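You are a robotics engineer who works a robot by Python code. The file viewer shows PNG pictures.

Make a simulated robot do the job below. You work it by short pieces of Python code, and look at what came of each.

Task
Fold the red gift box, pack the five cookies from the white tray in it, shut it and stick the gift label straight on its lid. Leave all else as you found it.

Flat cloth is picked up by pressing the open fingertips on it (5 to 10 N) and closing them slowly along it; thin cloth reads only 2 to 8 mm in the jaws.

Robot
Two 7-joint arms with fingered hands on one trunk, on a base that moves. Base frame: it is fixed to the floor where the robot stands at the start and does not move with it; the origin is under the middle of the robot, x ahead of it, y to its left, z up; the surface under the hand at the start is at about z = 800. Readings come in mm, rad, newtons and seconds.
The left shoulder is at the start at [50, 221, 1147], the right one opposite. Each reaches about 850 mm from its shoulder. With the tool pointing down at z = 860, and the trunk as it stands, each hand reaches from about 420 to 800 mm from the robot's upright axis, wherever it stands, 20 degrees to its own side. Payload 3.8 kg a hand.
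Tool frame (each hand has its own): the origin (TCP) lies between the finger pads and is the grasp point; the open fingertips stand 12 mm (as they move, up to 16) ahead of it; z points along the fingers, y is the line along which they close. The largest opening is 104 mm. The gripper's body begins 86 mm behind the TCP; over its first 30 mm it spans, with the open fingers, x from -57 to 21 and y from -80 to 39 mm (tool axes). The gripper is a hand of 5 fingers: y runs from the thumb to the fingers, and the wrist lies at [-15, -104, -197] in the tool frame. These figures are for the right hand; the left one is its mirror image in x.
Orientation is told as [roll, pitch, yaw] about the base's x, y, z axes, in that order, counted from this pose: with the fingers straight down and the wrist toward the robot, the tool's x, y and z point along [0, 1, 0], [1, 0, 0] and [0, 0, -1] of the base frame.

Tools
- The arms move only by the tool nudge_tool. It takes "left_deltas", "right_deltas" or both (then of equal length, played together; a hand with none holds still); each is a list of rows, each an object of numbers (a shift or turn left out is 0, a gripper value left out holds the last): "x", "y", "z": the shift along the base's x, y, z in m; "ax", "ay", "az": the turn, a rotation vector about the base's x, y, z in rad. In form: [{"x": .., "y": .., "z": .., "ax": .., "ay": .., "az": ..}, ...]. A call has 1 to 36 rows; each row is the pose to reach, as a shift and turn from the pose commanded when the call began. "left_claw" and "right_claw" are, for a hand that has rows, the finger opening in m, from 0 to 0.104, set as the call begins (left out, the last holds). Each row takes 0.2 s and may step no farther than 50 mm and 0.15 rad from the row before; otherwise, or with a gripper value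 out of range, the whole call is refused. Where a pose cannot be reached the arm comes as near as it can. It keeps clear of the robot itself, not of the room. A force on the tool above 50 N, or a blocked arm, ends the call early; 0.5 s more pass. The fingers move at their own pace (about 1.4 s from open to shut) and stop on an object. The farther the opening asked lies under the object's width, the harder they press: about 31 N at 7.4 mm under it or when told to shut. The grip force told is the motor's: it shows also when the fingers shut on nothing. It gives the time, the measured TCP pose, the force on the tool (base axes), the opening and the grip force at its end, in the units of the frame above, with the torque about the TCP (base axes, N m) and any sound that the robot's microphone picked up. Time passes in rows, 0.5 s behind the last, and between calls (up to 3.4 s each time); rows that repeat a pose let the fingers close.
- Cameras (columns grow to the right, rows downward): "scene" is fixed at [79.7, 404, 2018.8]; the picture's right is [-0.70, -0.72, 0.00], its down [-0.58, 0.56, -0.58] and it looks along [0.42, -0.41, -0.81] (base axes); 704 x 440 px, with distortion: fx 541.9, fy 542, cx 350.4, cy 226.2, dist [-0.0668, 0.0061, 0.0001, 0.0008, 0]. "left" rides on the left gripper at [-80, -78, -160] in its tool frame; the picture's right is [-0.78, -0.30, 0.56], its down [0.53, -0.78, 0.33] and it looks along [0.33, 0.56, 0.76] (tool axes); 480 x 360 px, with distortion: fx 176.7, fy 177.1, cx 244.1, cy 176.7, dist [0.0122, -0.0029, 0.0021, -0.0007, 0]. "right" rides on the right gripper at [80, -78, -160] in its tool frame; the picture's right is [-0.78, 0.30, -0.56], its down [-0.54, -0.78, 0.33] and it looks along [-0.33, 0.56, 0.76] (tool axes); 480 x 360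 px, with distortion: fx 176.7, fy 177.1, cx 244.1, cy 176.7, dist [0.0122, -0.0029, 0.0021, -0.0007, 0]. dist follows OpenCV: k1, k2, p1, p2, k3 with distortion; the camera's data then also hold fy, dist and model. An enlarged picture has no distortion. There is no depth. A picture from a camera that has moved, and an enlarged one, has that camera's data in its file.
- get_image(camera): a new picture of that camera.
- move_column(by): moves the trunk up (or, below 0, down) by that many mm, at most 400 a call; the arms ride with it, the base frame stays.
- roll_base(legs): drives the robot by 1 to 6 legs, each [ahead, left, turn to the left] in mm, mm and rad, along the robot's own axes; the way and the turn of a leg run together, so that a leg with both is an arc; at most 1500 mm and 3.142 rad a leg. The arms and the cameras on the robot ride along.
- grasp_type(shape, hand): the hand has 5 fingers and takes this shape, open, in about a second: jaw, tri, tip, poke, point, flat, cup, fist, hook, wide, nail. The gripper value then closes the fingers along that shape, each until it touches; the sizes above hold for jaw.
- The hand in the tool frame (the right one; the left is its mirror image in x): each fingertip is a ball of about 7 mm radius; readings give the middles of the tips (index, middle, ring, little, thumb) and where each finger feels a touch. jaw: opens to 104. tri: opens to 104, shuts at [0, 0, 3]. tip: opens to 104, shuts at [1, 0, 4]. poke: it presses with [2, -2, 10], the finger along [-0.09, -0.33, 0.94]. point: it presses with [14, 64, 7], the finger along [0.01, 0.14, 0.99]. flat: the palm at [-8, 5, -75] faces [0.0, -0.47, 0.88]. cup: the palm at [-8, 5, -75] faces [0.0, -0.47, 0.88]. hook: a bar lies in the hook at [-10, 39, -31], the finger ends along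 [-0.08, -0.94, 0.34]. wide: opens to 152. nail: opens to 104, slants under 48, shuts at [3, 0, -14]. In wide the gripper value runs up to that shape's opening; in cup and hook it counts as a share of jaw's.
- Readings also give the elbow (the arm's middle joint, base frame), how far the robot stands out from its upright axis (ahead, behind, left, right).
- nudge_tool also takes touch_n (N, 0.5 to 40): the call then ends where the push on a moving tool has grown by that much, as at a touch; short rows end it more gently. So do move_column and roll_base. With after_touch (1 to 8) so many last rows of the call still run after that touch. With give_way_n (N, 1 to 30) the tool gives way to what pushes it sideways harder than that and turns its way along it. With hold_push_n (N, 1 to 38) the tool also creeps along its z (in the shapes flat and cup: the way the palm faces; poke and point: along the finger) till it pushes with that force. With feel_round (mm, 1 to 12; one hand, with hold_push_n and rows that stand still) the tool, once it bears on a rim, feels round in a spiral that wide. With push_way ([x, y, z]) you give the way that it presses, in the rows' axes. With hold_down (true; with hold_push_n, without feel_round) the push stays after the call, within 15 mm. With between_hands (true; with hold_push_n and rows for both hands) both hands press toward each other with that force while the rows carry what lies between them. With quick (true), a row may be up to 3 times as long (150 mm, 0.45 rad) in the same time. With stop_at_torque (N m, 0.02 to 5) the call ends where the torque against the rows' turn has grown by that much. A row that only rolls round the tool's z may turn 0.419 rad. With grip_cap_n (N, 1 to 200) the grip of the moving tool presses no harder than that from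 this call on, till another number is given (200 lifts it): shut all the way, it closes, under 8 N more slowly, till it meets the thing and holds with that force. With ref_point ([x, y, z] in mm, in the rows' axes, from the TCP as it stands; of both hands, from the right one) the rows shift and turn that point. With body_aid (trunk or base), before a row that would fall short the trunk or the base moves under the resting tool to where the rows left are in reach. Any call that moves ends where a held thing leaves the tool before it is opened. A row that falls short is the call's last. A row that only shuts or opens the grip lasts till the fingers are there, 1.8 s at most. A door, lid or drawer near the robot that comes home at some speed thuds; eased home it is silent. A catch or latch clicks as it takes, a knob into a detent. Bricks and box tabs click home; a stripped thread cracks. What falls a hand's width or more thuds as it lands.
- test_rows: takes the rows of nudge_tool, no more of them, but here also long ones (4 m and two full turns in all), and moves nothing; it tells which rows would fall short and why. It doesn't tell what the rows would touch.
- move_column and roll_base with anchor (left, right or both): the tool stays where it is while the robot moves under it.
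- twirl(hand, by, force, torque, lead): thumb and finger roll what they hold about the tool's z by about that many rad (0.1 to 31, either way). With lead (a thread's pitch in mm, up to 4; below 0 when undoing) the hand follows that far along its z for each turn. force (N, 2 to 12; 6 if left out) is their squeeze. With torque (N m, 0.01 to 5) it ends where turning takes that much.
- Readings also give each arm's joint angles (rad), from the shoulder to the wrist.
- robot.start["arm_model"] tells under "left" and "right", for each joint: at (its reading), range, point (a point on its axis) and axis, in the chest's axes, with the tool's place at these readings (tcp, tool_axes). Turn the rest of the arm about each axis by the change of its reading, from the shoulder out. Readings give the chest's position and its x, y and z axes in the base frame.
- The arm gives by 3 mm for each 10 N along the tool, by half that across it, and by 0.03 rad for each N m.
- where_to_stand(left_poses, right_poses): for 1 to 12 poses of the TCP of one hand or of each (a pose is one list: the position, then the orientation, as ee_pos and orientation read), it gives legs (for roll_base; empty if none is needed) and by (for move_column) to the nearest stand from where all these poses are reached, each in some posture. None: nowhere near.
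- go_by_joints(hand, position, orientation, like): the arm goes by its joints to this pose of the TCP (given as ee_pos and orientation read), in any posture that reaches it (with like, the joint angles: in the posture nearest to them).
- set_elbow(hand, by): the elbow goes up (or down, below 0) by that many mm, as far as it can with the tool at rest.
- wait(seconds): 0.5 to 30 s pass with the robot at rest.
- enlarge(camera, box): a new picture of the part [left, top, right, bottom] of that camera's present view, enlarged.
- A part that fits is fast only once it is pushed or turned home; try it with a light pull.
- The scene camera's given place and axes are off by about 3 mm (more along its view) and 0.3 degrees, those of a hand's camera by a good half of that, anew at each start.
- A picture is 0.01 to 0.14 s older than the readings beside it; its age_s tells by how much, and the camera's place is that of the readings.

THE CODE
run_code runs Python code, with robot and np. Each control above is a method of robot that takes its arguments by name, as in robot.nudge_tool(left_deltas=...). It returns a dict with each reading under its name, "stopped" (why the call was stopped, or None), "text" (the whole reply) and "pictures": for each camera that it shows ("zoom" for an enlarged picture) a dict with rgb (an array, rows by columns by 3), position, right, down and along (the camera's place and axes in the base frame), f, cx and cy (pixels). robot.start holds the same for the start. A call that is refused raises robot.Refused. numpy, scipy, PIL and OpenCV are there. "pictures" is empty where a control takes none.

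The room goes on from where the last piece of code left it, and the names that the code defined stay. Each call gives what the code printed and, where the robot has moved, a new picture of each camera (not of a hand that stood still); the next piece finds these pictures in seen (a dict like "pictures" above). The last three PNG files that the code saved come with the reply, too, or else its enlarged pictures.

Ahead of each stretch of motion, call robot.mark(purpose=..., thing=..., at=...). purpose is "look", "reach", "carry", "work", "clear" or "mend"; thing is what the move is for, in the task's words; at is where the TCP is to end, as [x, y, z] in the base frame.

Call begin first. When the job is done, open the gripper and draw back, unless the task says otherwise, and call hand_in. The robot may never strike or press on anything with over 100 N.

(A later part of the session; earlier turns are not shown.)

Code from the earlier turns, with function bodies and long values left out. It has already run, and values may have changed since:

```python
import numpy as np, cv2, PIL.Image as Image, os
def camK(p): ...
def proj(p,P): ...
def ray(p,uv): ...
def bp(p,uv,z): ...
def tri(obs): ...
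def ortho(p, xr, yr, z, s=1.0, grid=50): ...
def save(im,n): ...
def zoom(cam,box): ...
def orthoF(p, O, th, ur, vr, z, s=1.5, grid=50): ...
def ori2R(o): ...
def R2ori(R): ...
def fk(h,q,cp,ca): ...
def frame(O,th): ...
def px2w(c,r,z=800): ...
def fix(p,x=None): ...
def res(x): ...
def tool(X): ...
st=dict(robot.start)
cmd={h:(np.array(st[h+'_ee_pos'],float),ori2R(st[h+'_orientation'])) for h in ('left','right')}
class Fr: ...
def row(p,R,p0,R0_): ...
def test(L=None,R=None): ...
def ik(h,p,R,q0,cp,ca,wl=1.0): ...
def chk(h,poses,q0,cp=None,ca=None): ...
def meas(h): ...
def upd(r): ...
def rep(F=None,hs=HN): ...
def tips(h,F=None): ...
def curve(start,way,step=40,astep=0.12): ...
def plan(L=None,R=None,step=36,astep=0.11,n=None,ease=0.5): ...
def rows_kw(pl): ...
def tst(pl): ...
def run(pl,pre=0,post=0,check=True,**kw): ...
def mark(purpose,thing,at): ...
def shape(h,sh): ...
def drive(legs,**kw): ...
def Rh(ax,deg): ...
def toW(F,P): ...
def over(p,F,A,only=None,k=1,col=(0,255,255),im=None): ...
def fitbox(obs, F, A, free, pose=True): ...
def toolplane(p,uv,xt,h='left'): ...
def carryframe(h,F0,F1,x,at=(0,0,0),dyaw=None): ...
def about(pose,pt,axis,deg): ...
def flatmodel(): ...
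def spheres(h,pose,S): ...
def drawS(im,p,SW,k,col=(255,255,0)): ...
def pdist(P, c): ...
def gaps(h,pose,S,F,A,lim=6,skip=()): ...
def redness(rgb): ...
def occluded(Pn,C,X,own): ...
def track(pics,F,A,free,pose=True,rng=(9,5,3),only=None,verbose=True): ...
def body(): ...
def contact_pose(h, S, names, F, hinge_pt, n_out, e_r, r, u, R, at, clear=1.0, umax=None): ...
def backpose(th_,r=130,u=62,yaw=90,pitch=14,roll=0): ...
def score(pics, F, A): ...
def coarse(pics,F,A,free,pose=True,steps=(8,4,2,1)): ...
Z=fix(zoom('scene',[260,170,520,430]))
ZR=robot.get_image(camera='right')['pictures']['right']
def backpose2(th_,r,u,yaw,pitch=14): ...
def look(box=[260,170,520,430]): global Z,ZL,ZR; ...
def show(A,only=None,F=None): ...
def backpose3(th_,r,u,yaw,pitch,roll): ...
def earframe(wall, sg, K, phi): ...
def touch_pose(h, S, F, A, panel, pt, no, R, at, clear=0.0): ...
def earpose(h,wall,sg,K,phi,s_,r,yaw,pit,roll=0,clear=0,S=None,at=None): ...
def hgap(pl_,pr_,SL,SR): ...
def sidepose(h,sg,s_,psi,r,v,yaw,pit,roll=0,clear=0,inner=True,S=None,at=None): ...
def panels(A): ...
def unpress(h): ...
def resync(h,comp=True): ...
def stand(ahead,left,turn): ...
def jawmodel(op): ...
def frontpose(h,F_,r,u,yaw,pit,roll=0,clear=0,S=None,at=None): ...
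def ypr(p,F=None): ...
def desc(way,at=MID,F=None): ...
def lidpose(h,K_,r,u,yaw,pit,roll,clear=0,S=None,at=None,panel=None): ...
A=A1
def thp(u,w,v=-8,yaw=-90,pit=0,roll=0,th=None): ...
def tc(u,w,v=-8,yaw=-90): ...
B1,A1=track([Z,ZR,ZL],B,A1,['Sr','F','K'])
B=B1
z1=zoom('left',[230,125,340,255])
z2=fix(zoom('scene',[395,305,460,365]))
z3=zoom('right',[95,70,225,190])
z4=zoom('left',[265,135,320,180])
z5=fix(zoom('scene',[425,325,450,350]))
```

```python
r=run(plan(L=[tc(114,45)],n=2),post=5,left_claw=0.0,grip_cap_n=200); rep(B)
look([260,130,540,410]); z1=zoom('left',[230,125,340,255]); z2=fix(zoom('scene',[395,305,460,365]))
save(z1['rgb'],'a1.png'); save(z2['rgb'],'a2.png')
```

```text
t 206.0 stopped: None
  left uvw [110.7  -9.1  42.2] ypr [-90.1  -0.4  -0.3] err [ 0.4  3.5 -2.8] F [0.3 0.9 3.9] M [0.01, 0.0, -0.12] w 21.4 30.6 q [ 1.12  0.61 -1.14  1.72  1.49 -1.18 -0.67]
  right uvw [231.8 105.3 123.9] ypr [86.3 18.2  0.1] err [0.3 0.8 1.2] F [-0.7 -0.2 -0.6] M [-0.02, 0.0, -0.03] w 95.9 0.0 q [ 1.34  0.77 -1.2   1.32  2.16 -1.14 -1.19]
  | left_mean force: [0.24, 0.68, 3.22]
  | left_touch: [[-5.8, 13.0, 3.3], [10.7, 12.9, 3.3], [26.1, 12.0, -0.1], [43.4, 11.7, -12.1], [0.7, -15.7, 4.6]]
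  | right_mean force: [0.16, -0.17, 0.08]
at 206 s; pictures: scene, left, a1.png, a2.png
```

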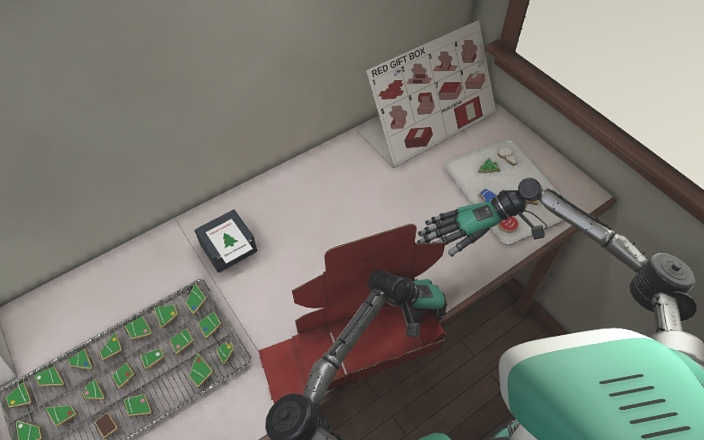

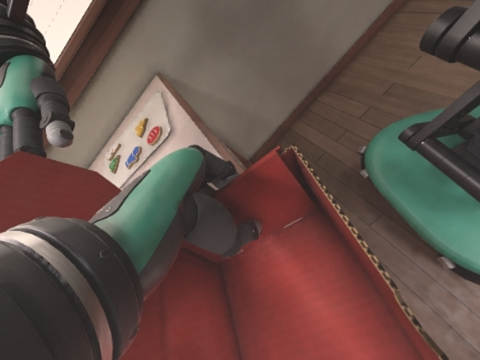

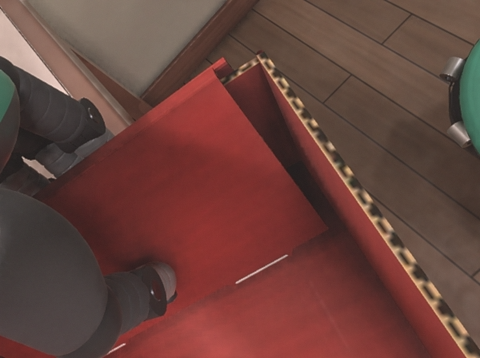

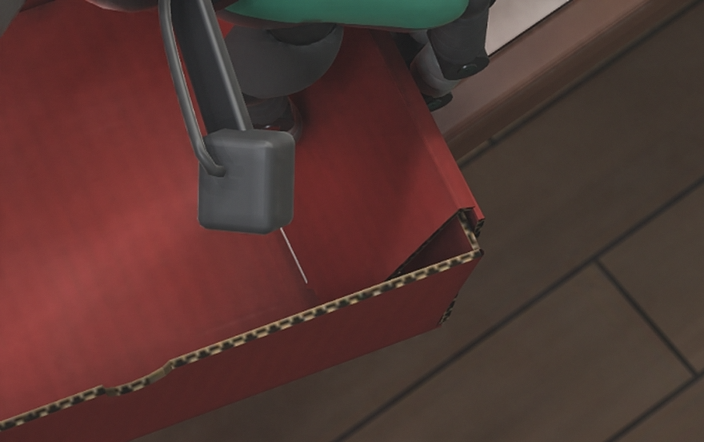

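```python
for n,a,b in [('crease2',(112,137),(403,170)),('crease1',(103,110),(433,166)),('outer top corner',(132,78),(453,192)),('wall top corner',(236,62),(447,260)),('ear top at panel',(130,148),(409,180))]:
    X,e=tri([(z4,a),(z5,b)]); print(n,B.inv(X).round(1),e)
print(B.inv(z4['position']),B.inv(z5['position']))
B1,A1=track([Z,ZR,ZL],B,dict(A,Sr=89,Ir=158,Jr=65,F=84.2,K=86.5),['Sr','F','K'])
z6=zoom('left',[170,225,260,300]); z7=fix(zoom('scene',[400,315,450,360])); z8=zoom('right',[170,110,260,190])
g=lambda im:(255*(im/255.)**0.7).astype(np.uint8)
save(g(z6['rgb']),'a1.png'); save(g(z7['rgb']),'a2.png'); save(g(z8['rgb']),'a3.png')
```

```text
crease2 [112.6 -72.8  88.7] [0.8, 0.8]
crease1 [117.7 -73.1  86.7] [0.7, 0.7]
outer top corner [119.2 -77.4  85.9] [1.0, 1.0]
wall top corner [114.4 -86.5  84.1] [1.0, 1.0]
ear top at panel [114.3 -72.9  83.4] [0.5, 0.5]
[ 27.9004235  -85.69991431 203.6       ] [-242.08253876 -488.02032323 1219.3811189 ]
shift [ 2.2 -2.3  1.5] {'Sr': 87.2, 'F': 84.5, 'K': 86.8} n 357 med 0.72
at 206 s; pictures: a1.png, a2.png, a3.png
```

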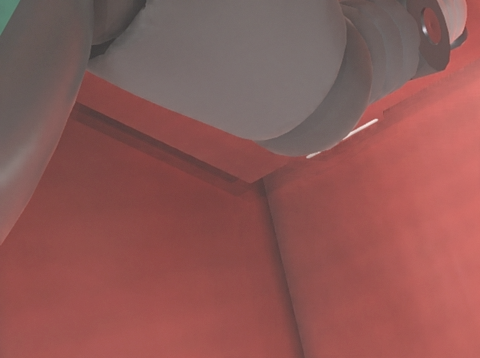

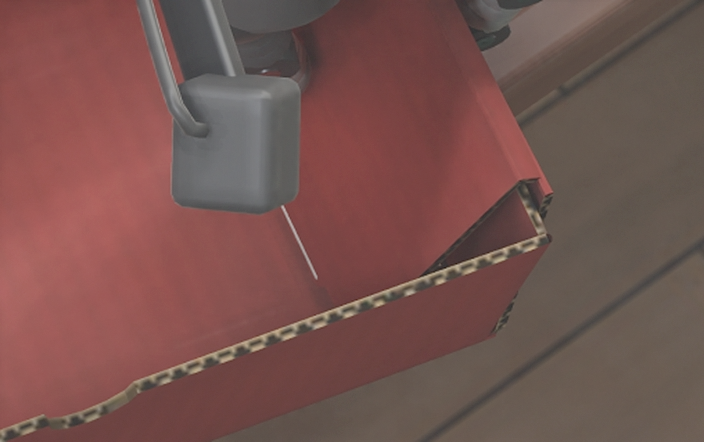

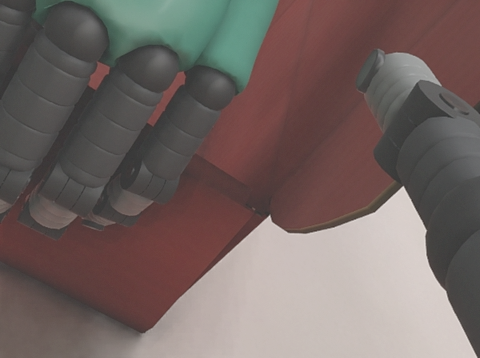

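```python
B=B1; A.update(Sr=89,Ir=158,Jr=88,F=84.5,K=86.8)
za=fix(zoom('scene',[285,300,345,345])); zb=fix(zoom('scene',[305,355,375,400])); zc=zoom('left',[330,240,480,360])
save(over(za,B,A,k=1.5,only=['eKl','K']),'a1.png'); save(over(zb,B,A,k=1.5,only=['eFl','F']),'a2.png'); save(g(zc['rgb']),'a3.png')
print([l for l in st['text'].split('\n') if l.startswith('left_fingertips')])
```

```text
['left_fingertips: [[-5.5, 16.4, 3.7], [11.5, 17.2, 3.0], [28.7, 16.8, 0.2], [42.8, 16.3, -12.1], [0.3, -20.7, 3.0]]']
at 206 s; pictures: a1.png, a2.png, a3.png
```

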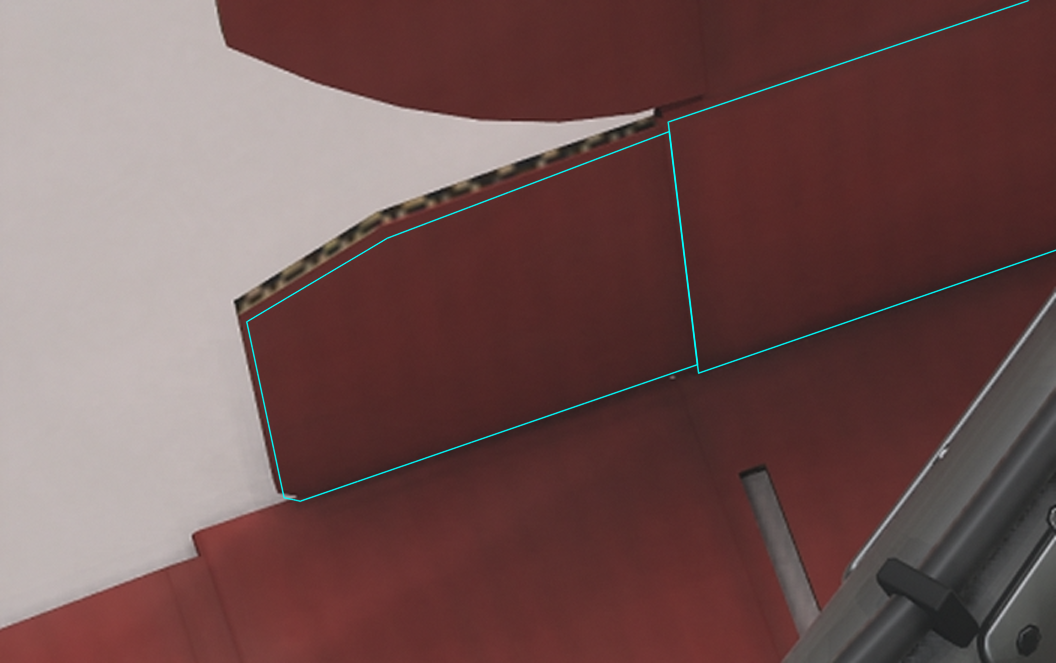

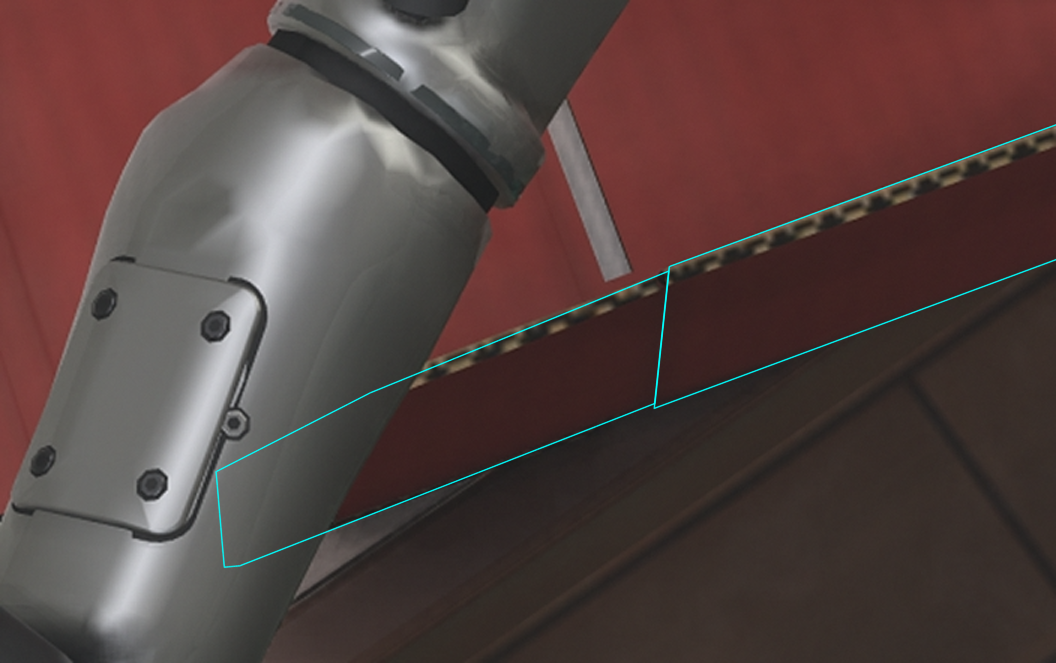

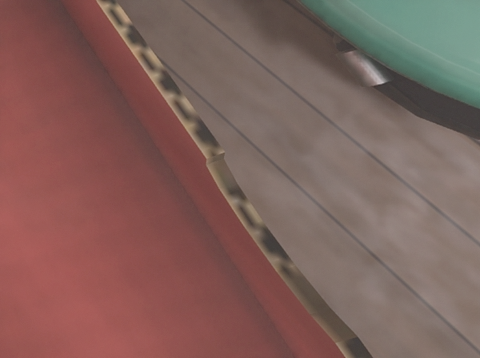

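```python
rep(B)
cL=B.inv(cmd['left'][0]); print(cL)
pL=(cmd['left'][0]+B.V(-10,0,0),cmd['left'][1])
pR=(cmd['right'][0]+B.V(3,-11,0),cmd['right'][1])
mark('mend','red gift box: back wall upright',pR[0])
r=run(plan(L=[pL],R=[(cmd['right'][0]+B.V(1,-2,0),cmd['right'][1])],n=2),post=1,left_claw=0.040)
rep(B)
r=run(plan(R=[pR],n=3)); rep(B)
look([260,130,540,410]); A1=dict(A,Sr=90,Ir=145,Jr=70,K=90)
B1,A1=track([Z,ZR,ZL],B,A1,['Sr','Ir','F','K','lid']); show(A1,F=B1)
```

```text
t 206.0 stopped: None
  left uvw [108.3  -9.6  42.2] ypr [-91.7  -0.4  -0.3] err [ 0.4  3.5 -2.8] F [0.4 0.9 3.9] M [0.01, 0.0, -0.12] w 21.4 30.6 q [ 1.12  0.61 -1.14  1.72  1.49 -1.18 -0.67]
  right uvw [232.3 101.5 123.9] ypr [84.8 18.2  0.1] err [0.3 0.8 1.2] F [-0.7 -0.2 -0.6] M [-0.02, 0.0, -0.03] w 95.9 0.0 q [ 1.34  0.77 -1.2   1.32  2.16 -1.14 -1.19]
  | left_mean force: [0.24, 0.68, 3.22]
  | left_touch: [[-5.8, 13.0, 3.3], [10.7, 12.9, 3.3], [26.1, 12.0, -0.1], [43.4, 11.7, -12.1], [0.7, -15.7, 4.6]]
  | right_mean force: [0.16, -0.17, 0.08]
[111.60373967  -8.61928952  45.        ]
t 207.1 stopped: None
  left uvw [97.7 -8.4 41.8] ypr [-91.5  -0.6  -0.3] err [ 1.7  3.5 -3.2] F [-0.8  0.2  1.1] M [0.0, -0.04, -0.02] w 43.2 0.0 q [ 1.11  0.64 -1.13  1.73  1.5  -1.18 -0.68]
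  right uvw [233.9  99.9 122.3] ypr [84.8 18.2  0.1] err [ 0.3  0.1 -0.4] F [-0.3 -0.7 -0.8] M [0.03, 0.0, -0.01] w 95.9 0.0 q [ 1.34  0.78 -1.2   1.32  2.16 -1.14 -1.19]
  | left_touch: [-, -, -, -, [0.1, -23.9, 6.2]]
  | right_touch: [[19.4, 76.9, -43.6], -, -, -, -]
t 208.4 stopped: None
  left uvw [97.9 -8.4 41.7] ypr [-91.5  -0.6  -0.3] err [ 1.6  3.3 -3.3] F [-1.1 -0.7  0.8] M [0.01, 0.02, -0.02] w 40.5 0.2 q [ 1.11  0.64 -1.13  1.73  1.5  -1.18 -0.68]
  right uvw [236.6  90.8 122. ] ypr [84.8 18.2  0.1] err [ 0.1 -0.5 -0.7] F [0.3 1.  0.1] M [0.02, 0.02, -0.02] w 0.0 0.0 q [ 1.33  0.82 -1.19  1.38  2.16 -1.12 -1.18]
  | left_touch: [-, -, -, -, [0.3, -21.1, 6.4]]
  | right_touch: [[19.0, 75.7, -45.3], -, -, -, -]
shift [-3.3 -0.9 -0.4] {'Sr': 83.7, 'Ir': 146.1, 'F': 83.0, 'K': 87.4, 'lid': 3.7} n 364 med 0.77
at 208 s; pictures: scene, right, left, o1.png, o2.png, o3.png
```

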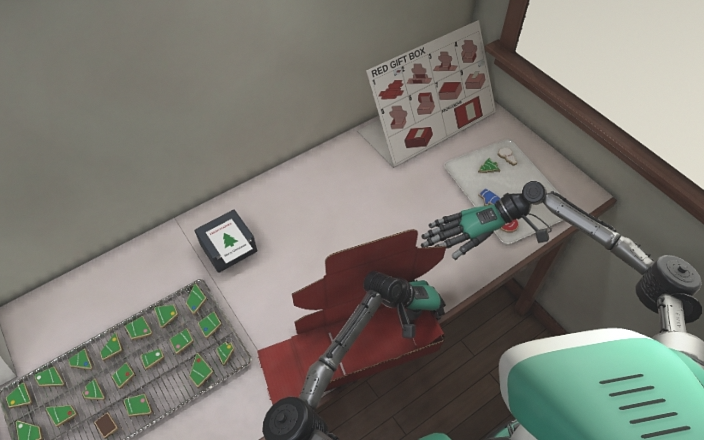

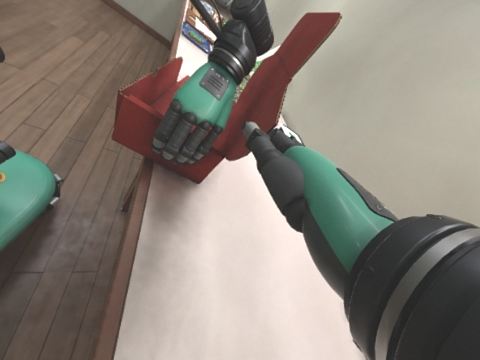

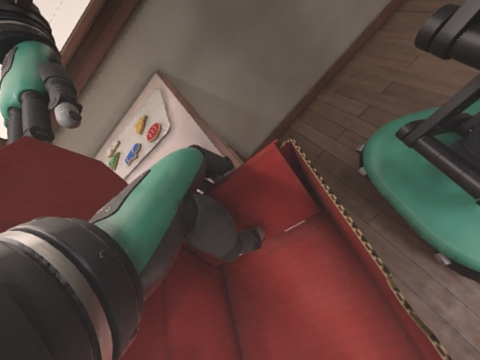

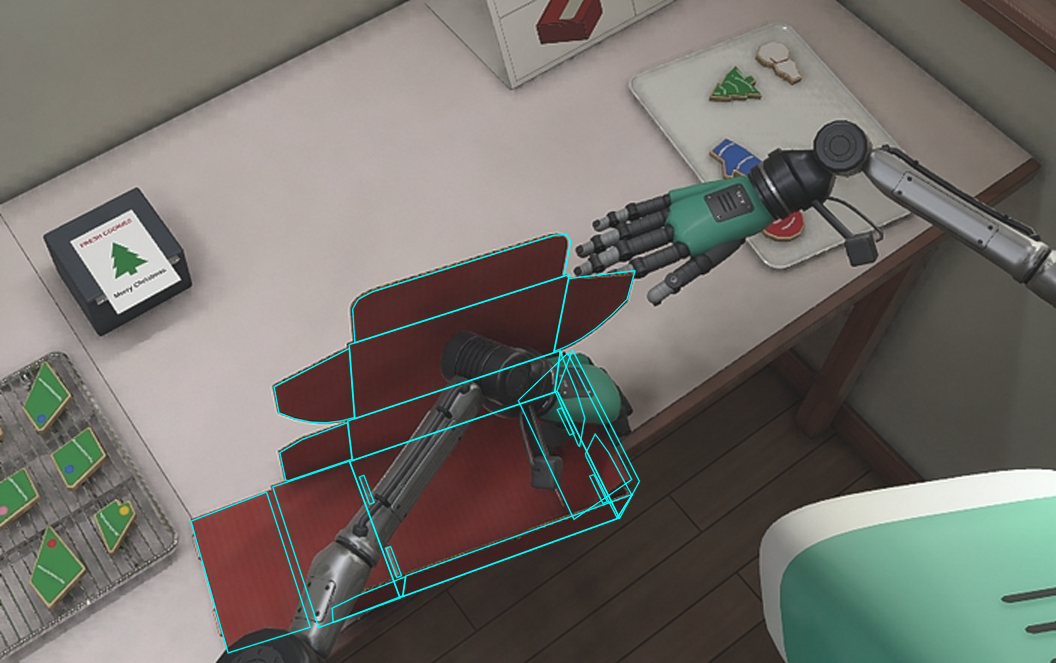

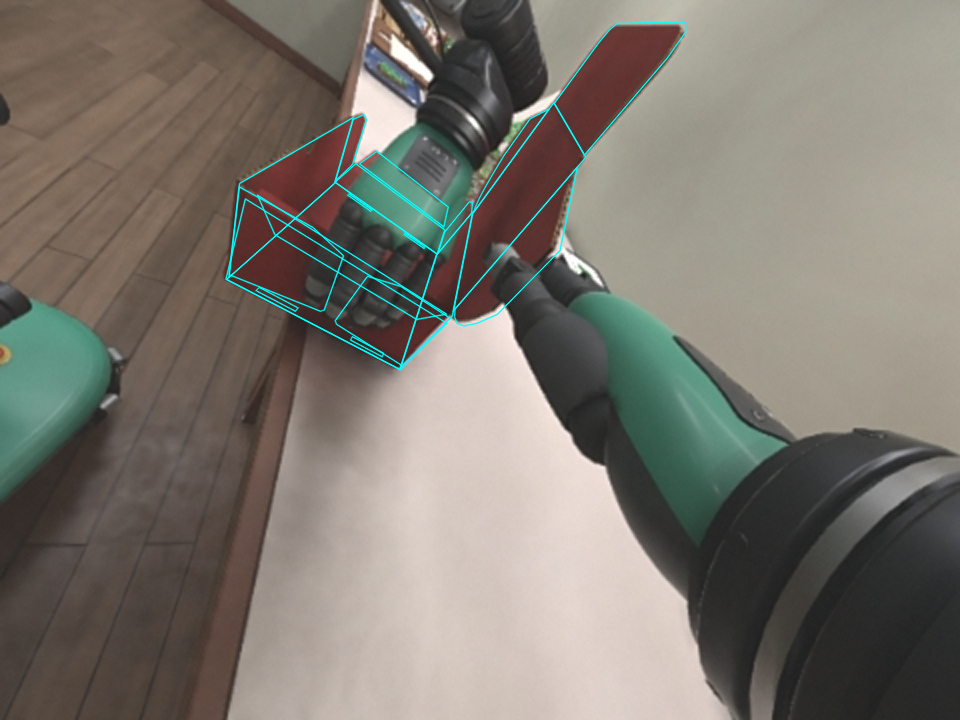

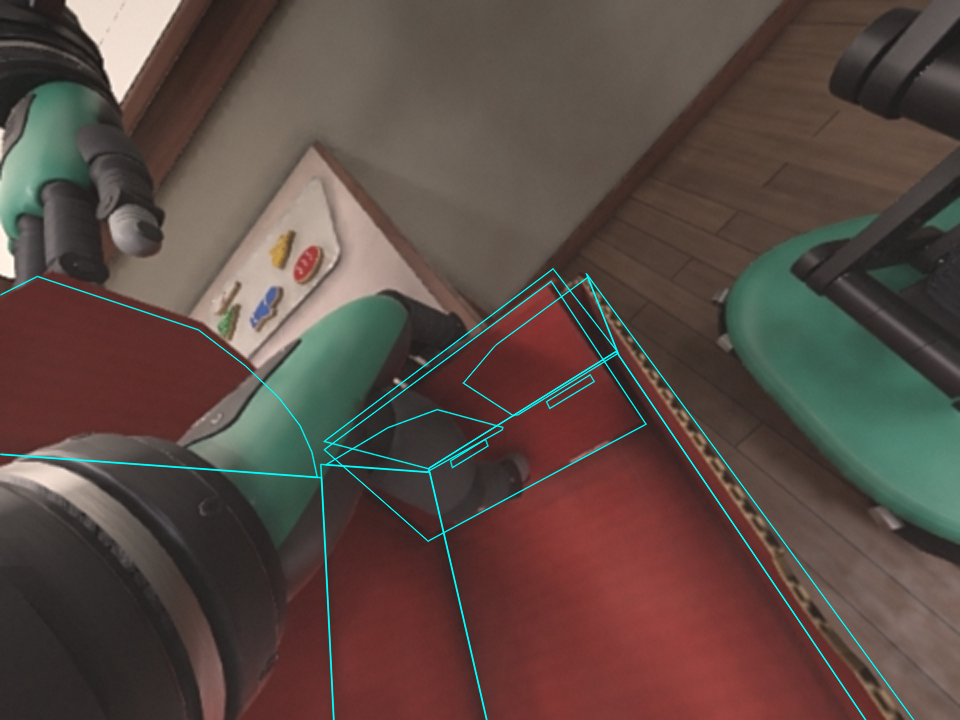

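```python
def close_look():
    global ZA,ZB_,ZC,ZD
    ZA=fix(zoom('scene',[250,280,380,410])); ZB_=fix(zoom('scene',[370,270,470,380])); ZC=zoom('left',[230,110,420,300]); ZD=zoom('right',[100,70,260,200])
close_look()
B2,A2=track([Z,ZA,ZB_,ZC,ZD,ZL,ZR],B1,dict(A1,Sr=87,K=89,lid=1),['Sr','F','K','lid'],rng=(4,2.5))
save(over(ZA,B2,A2,k=1.5),'a1.png'); save(g(ZD['rgb']),'a2.png'); save(over(ZD,B2,A2,k=2,only=['Sr','K','F','base']),'a3.png')
```

```text
shift [-0.1 -0.1 -0. ] {'Sr': 86.8, 'F': 83.4, 'K': 87.4, 'lid': 3.7} n 626 med 0.65
at 208 s; pictures: a1.png, a2.png, a3.png
```

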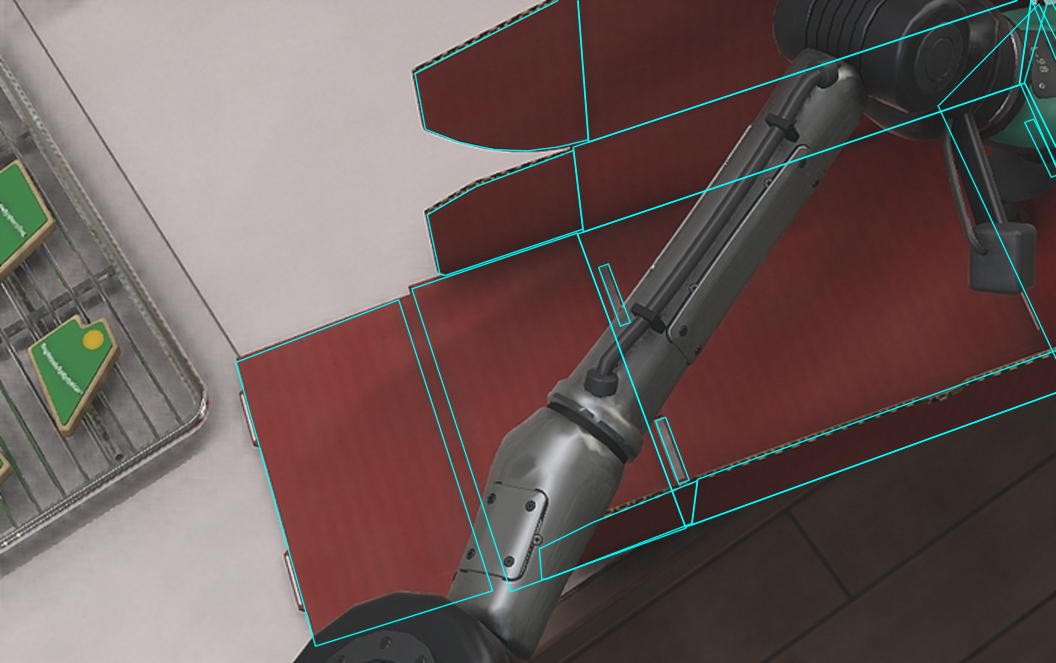

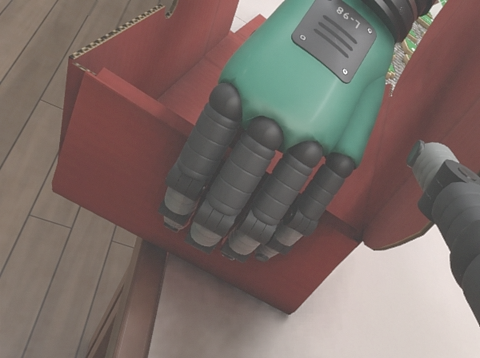

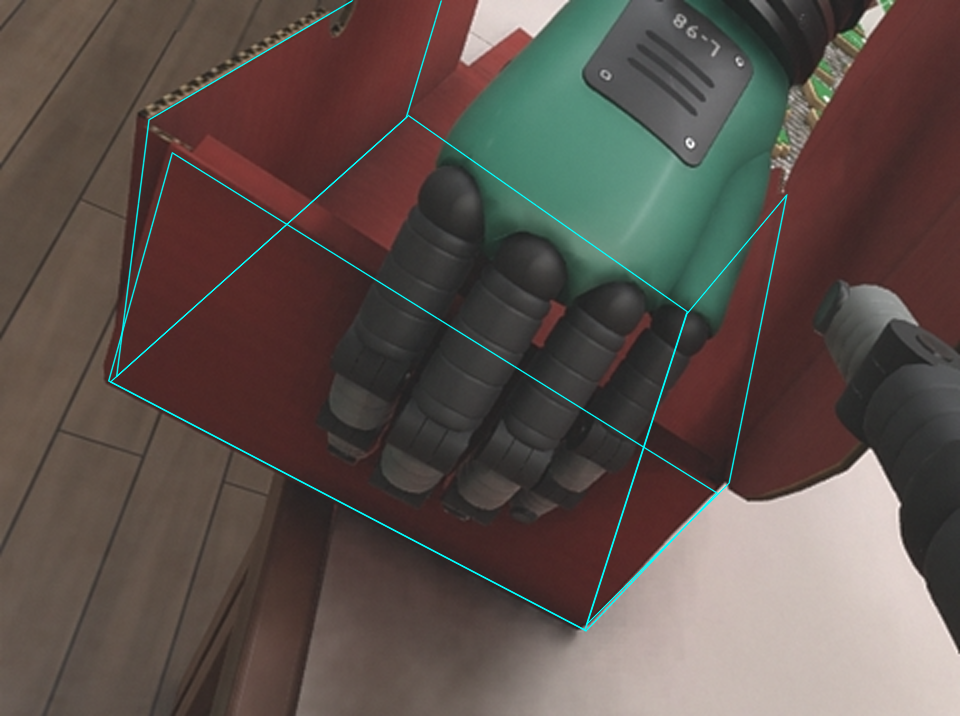

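```python
B=B2; A=A2
pR=(cmd['right'][0]+B.V(0,-10,0),cmd['right'][1])
r=run(plan(R=[pR],n=2)); rep(B)
pL=(cmd['left'][0]+B.V(-6,0,-5),cmd['left'][1])
r=run(plan(L=[pL],n=3),post=3); rep(B)
look([260,130,540,410]); close_look()
B2,A2=track([Z,ZA,ZB_,ZC,ZD,ZL,ZR],B,dict(A,Sr=90,K=90,lid=3),['Sr','F','K','lid'],rng=(7,4,2.5))
save(over(ZA,B2,A2,k=1.5),'a1.png'); save(g(ZC['rgb']),'a2.png'); save(over(ZD,B2,A2,k=2,only=['Sr','K','F','base']),'a3.png')
```

```text
t 209.3 stopped: None
  left uvw [101.4  -6.8  41.7] ypr [-91.1  -0.6  -0.3] err [ 1.5  3.3 -3.3] F [-0.8 -0.2  0.4] M [0.03, -0.01, -0.01] w 40.6 0.1 q [ 1.11  0.64 -1.13  1.73  1.5  -1.18 -0.68]
  right uvw [240.1  82.7 122.3] ypr [85.2 18.   0.1] err [-1.  -0.8 -0.4] F [ 0.1  0.7 -0.9] M [-0.02, 0.0, 0.0] w 96.1 0.0 q [ 1.33  0.85 -1.22  1.43  2.17 -1.1  -1.17]
  | left_touch: [-, -, -, -, [-0.5, -22.3, 6.9]]
t 211.0 stopped: None
  left uvw [96.  -6.6 36.8] ypr [-91.1  -0.6  -0.3] err [ 1.5  2.7 -3.2] F [ 1.5 -1.1  1.2] M [0.0, 0.01, -0.03] w 40.7 0.1 q [ 1.1   0.65 -1.13  1.73  1.5  -1.17 -0.7 ]
  right uvw [240.1  82.1 122.5] ypr [85.2 18.   0.1] err [-1.5 -0.6 -0.2] F [-0.8 -0.  -0.2] M [0.0, 0.04, 0.01] w 96.1 0.0 q [ 1.33  0.85 -1.22  1.43  2.17 -1.1  -1.17]
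  | left_mean force: [-0.57, -0.78, 1.52]
  | left_touch: [[-6.3, 21.0, 3.8], [11.4, 21.7, 3.2], -, -, [0.4, -22.9, 5.8]]
  | right_mean force: [0.2, 0.23, 0.06]
shift [-4.8  0.4 -0.9] {'Sr': 88.5, 'F': 84.6, 'K': 90.7, 'lid': 2.8} n 653 med 0.6
at 211 s; pictures: scene, right, left, a1.png, a2.png, a3.png
```

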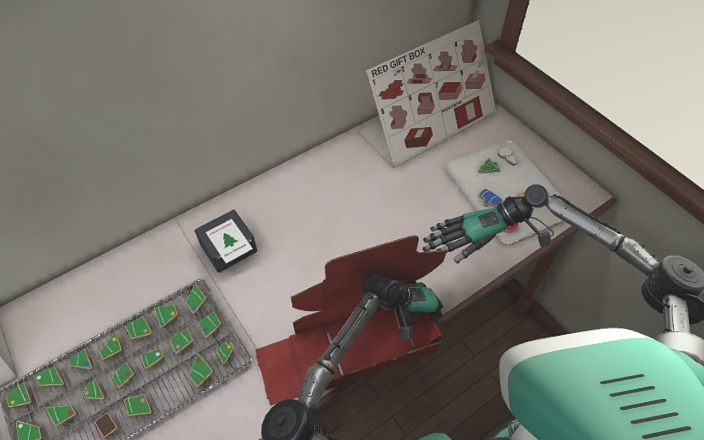

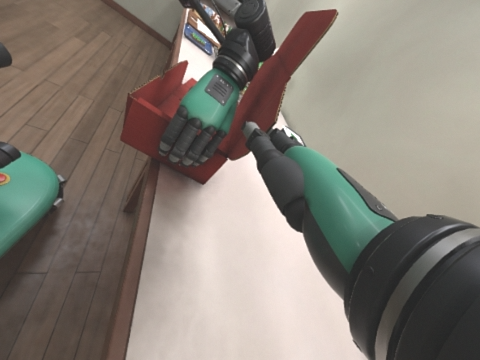

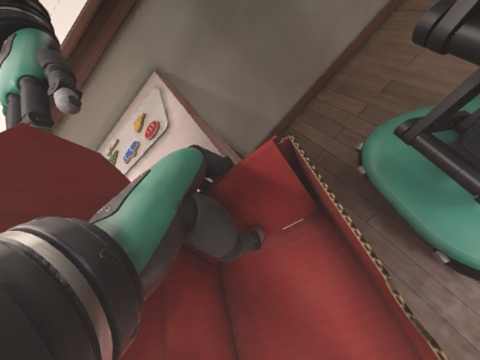

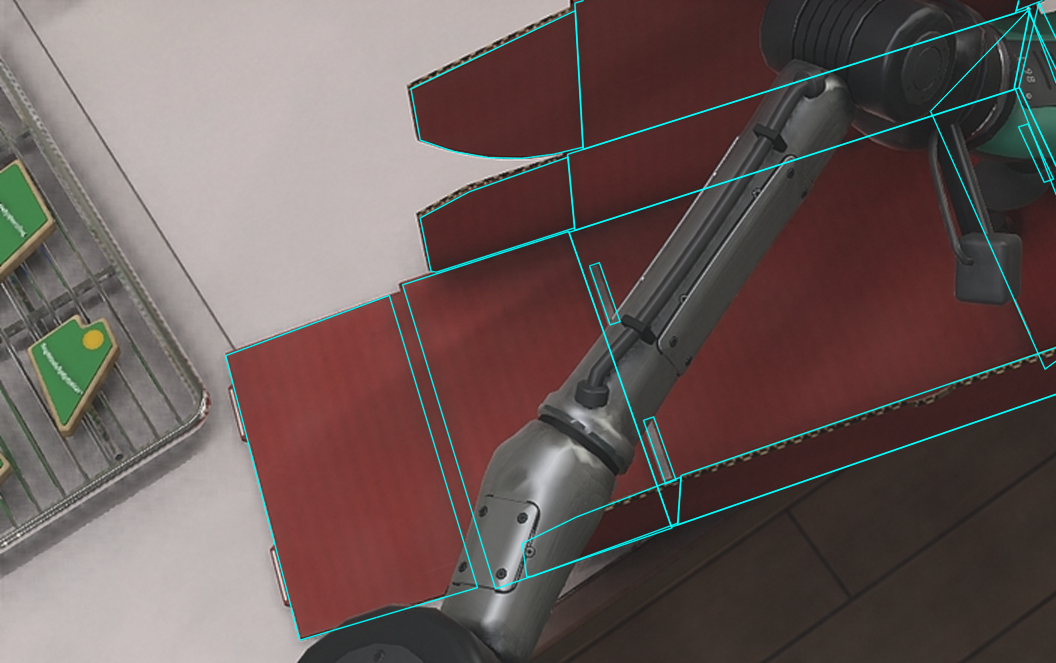

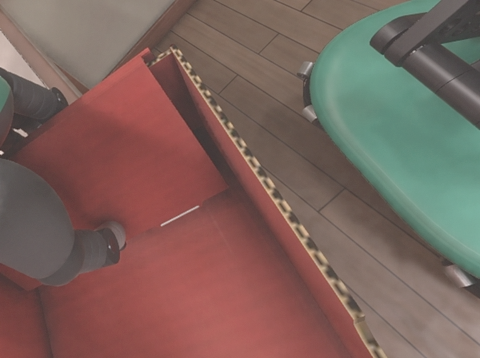

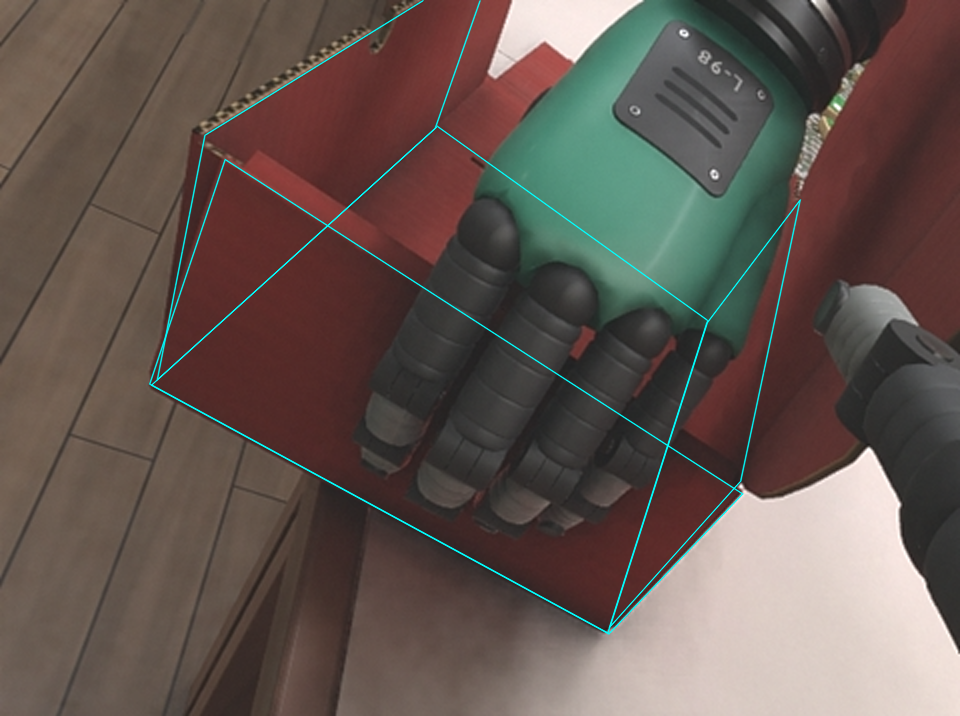

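```python
B=B2; A=A2
pL=(cmd['left'][0]+B.V(2,0,-18),cmd['left'][1])
r=run(plan(L=[pL],n=6,ease=0),touch_n=5); rep(B)
look([260,130,540,410]); close_look()
B2,A2=track([Z,ZA,ZB_,ZC,ZD,ZL,ZR],B,A,['Sr','F','K','lid'],rng=(7,4,2.5))
save(g(ZC['rgb']),'a2.png'); save(over(ZD,B2,A2,k=2,only=['Sr','K','F','base']),'a3.png')
```

```text
t 212.8 stopped: None
  left uvw [101.4  -7.1  20.1] ypr [-90.4  -0.7  -0.3] err [ 0.6  4.7 -1.9] F [0.1 0.4 2.6] M [0.08, -0.1, -0.06] w 39.8 0.1 q [ 1.07  0.64 -1.14  1.7   1.48 -1.15 -0.72]
  right uvw [243.5  85.5 122.7] ypr [86.1 18.1  0. ] err [-1.5 -0.5  0. ] F [-0.5  0.1 -0.6] M [0.0, -0.01, -0.02] w 96.1 0.2 q [ 1.33  0.85 -1.22  1.43  2.17 -1.1  -1.17]
  | left_touch: [-, -, -, [48.6, 19.1, -66.1], [-0.1, -22.0, 5.3]]
  | right_touch: [[19.0, 81.7, -39.2], -, -, -, -]
shift [-0.5 -0.1 -0.1] {'Sr': 88.8, 'F': 84.9, 'K': 90.3, 'lid': 3.2} n 662 med 0.5
at 213 s; pictures: scene, left, a2.png, a3.png
```

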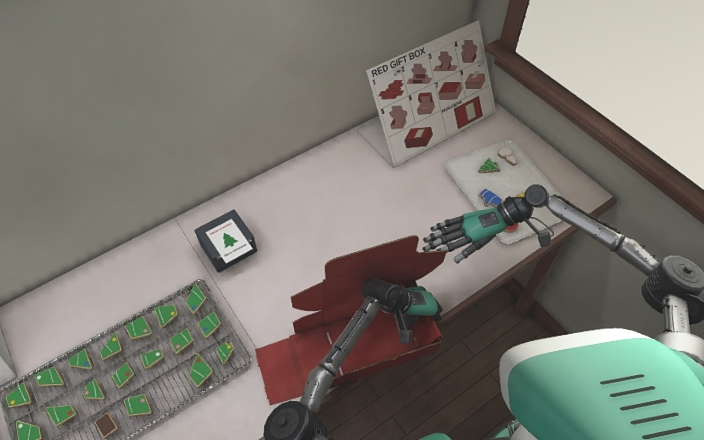

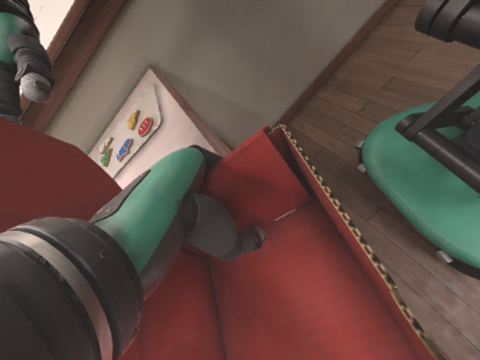

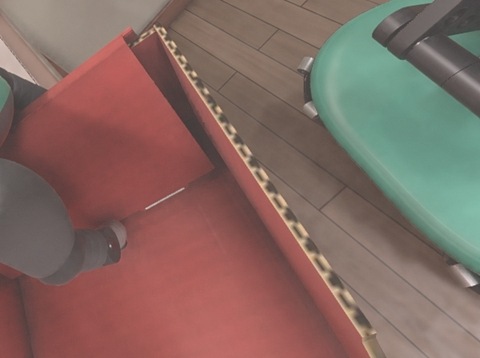

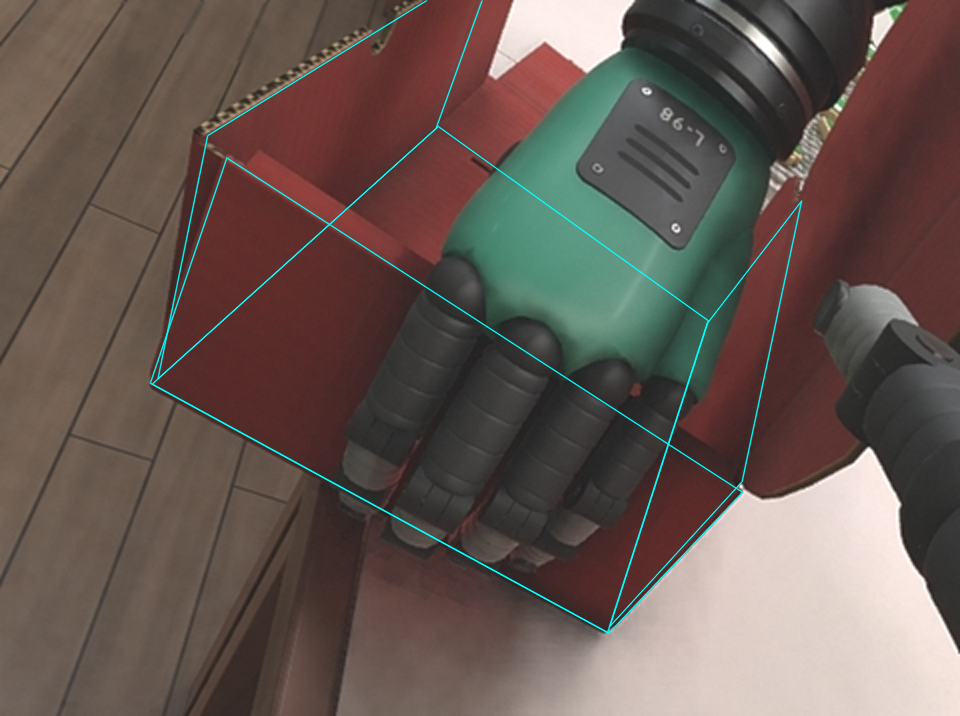

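```python
B=B2; A=A2
def mf(h='left'):
    f=np.array(st.get(h+'_mean force',st[h+'_ft_force'])); return np.round([f@B.eu,f@B.ev,f[2]],1)
pL=(cmd['left'][0]+B.V(-2.5,0,-3.5),cmd['left'][1])
r=run(plan(L=[pL],n=2),post=3); rep(B); print(mf())
look([260,130,540,410]); close_look()
B2,A2=track([Z,ZA,ZB_,ZC,ZD,ZL,ZR],B,A,['Sr','F','K','lid'],rng=(5,4,2.5))
save(g(ZC['rgb']),'a2.png'); save(over(ZD,B2,A2,k=2,only=['Sr','K','F','base']),'a3.png')
```

```text
t 214.3 stopped: None
  left uvw [102.   -4.7  15.7] ypr [-90.4  -0.7   0. ] err [ 1.5  1.5 -2.8] F [ 1.9 -0.5  2.7] M [0.04, -0.17, -0.1] w 39.9 0.0 q [ 1.07  0.64 -1.15  1.7   1.48 -1.14 -0.73]
  right uvw [243.5  86.8 123.1] ypr [86.2 18.1  0. ] err [-0.6 -0.6  0.4] F [-0.1 -0.4 -0.8] M [0.02, -0.01, -0.05] w 96.1 0.1 q [ 1.33  0.85 -1.22  1.43  2.17 -1.1  -1.17]
  | left_mean force: [-0.99, -1.07, 4.32]
  | left_touch: [-, -, -, [47.3, 17.6, -69.2], [-0.1, -22.1, 3.8]]
  | right_mean force: [0.44, -0.19, -0.05]
[ 1.4 -0.4  4.3]
shift [ 0.1 -0.1 -0. ] {'Sr': 90.1, 'F': 85.0, 'K': 90.4, 'lid': 3.2} n 667 med 0.51
at 214 s; pictures: scene, a2.png, a3.png
```

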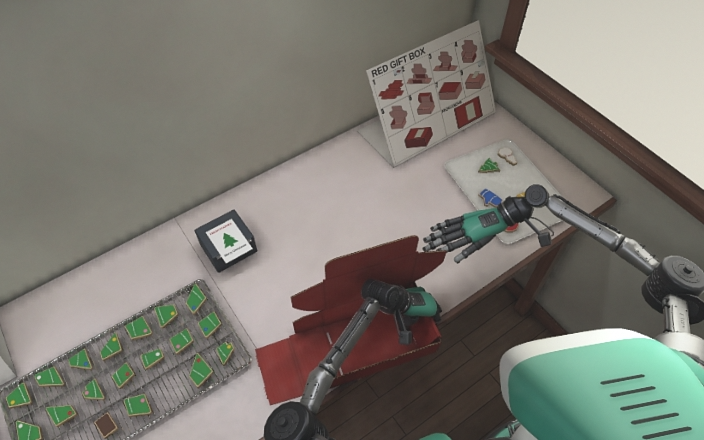

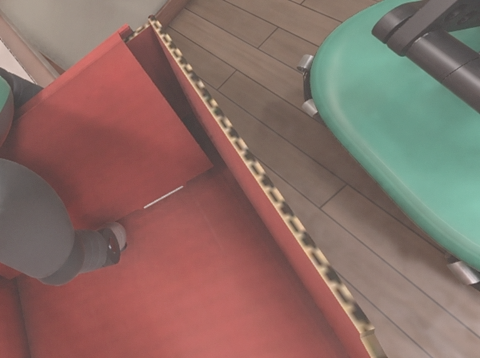

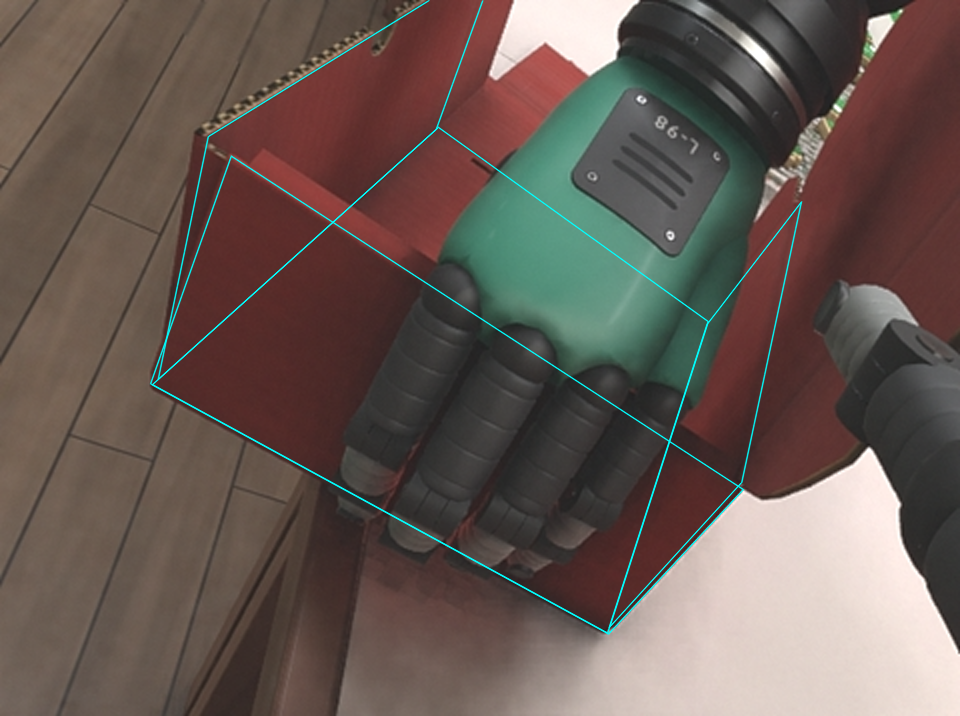

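```python
B=B2; A=A2
pL=(cmd['left'][0]+B.V(-1.5,0,-1.5),cmd['left'][1])
r=run(plan(L=[pL],n=1),post=2); print(mf())
pR=(cmd['right'][0]+B.V(12,16,0),cmd['right'][1])
r=run(plan(R=[pR],n=3),post=2); rep(B); print(mf())
look([260,130,540,410]); close_look()
B2,A2=track([Z,ZA,ZB_,ZC,ZD,ZL,ZR],B,dict(A,lid=0),['Sr','F','K','lid'],rng=(7,4,2.5))
save(over(ZA,B2,A2,k=1.5),'a1.png'); save(over(ZD,B2,A2,k=2,only=['Sr','K','F','base']),'a3.png')
```

```text
[2.4 0.2 4.5]
t 216.6 stopped: None
  left uvw [99.5 -5.  14.4] ypr [-90.4  -0.9  -0.2] err [ 1.5  2.4 -2.6] F [ 1.  -0.3  4.6] M [0.1, -0.19, -0.1] w 39.0 0.0 q [ 1.06  0.65 -1.14  1.7   1.48 -1.14 -0.74]
  right uvw [255.3 100.8 121.4] ypr [86.2 17.8  0.1] err [-2.4  0.4 -1.3] F [-0.1  0.5 -0.2] M [0.0, 0.01, -0.01] w 96.1 0.0 q [ 1.34  0.82 -1.21  1.34  2.18 -1.15 -1.21]
  | left_mean force: [-0.38, -1.29, 5.01]
  | left_touch: [-, -, -, [47.9, 18.1, -70.0], [-1.8, -26.3, 7.9]]
  | right_mean force: [0.16, -0.07, 0.0]
[1.3 0.2 5. ]
shift [-2.  -0.7  0.4] {'Sr': 89.4, 'F': 84.9, 'K': 90.2, 'lid': 3.4} n 655 med 0.67
at 217 s; pictures: scene, right, a1.png, a3.png
```

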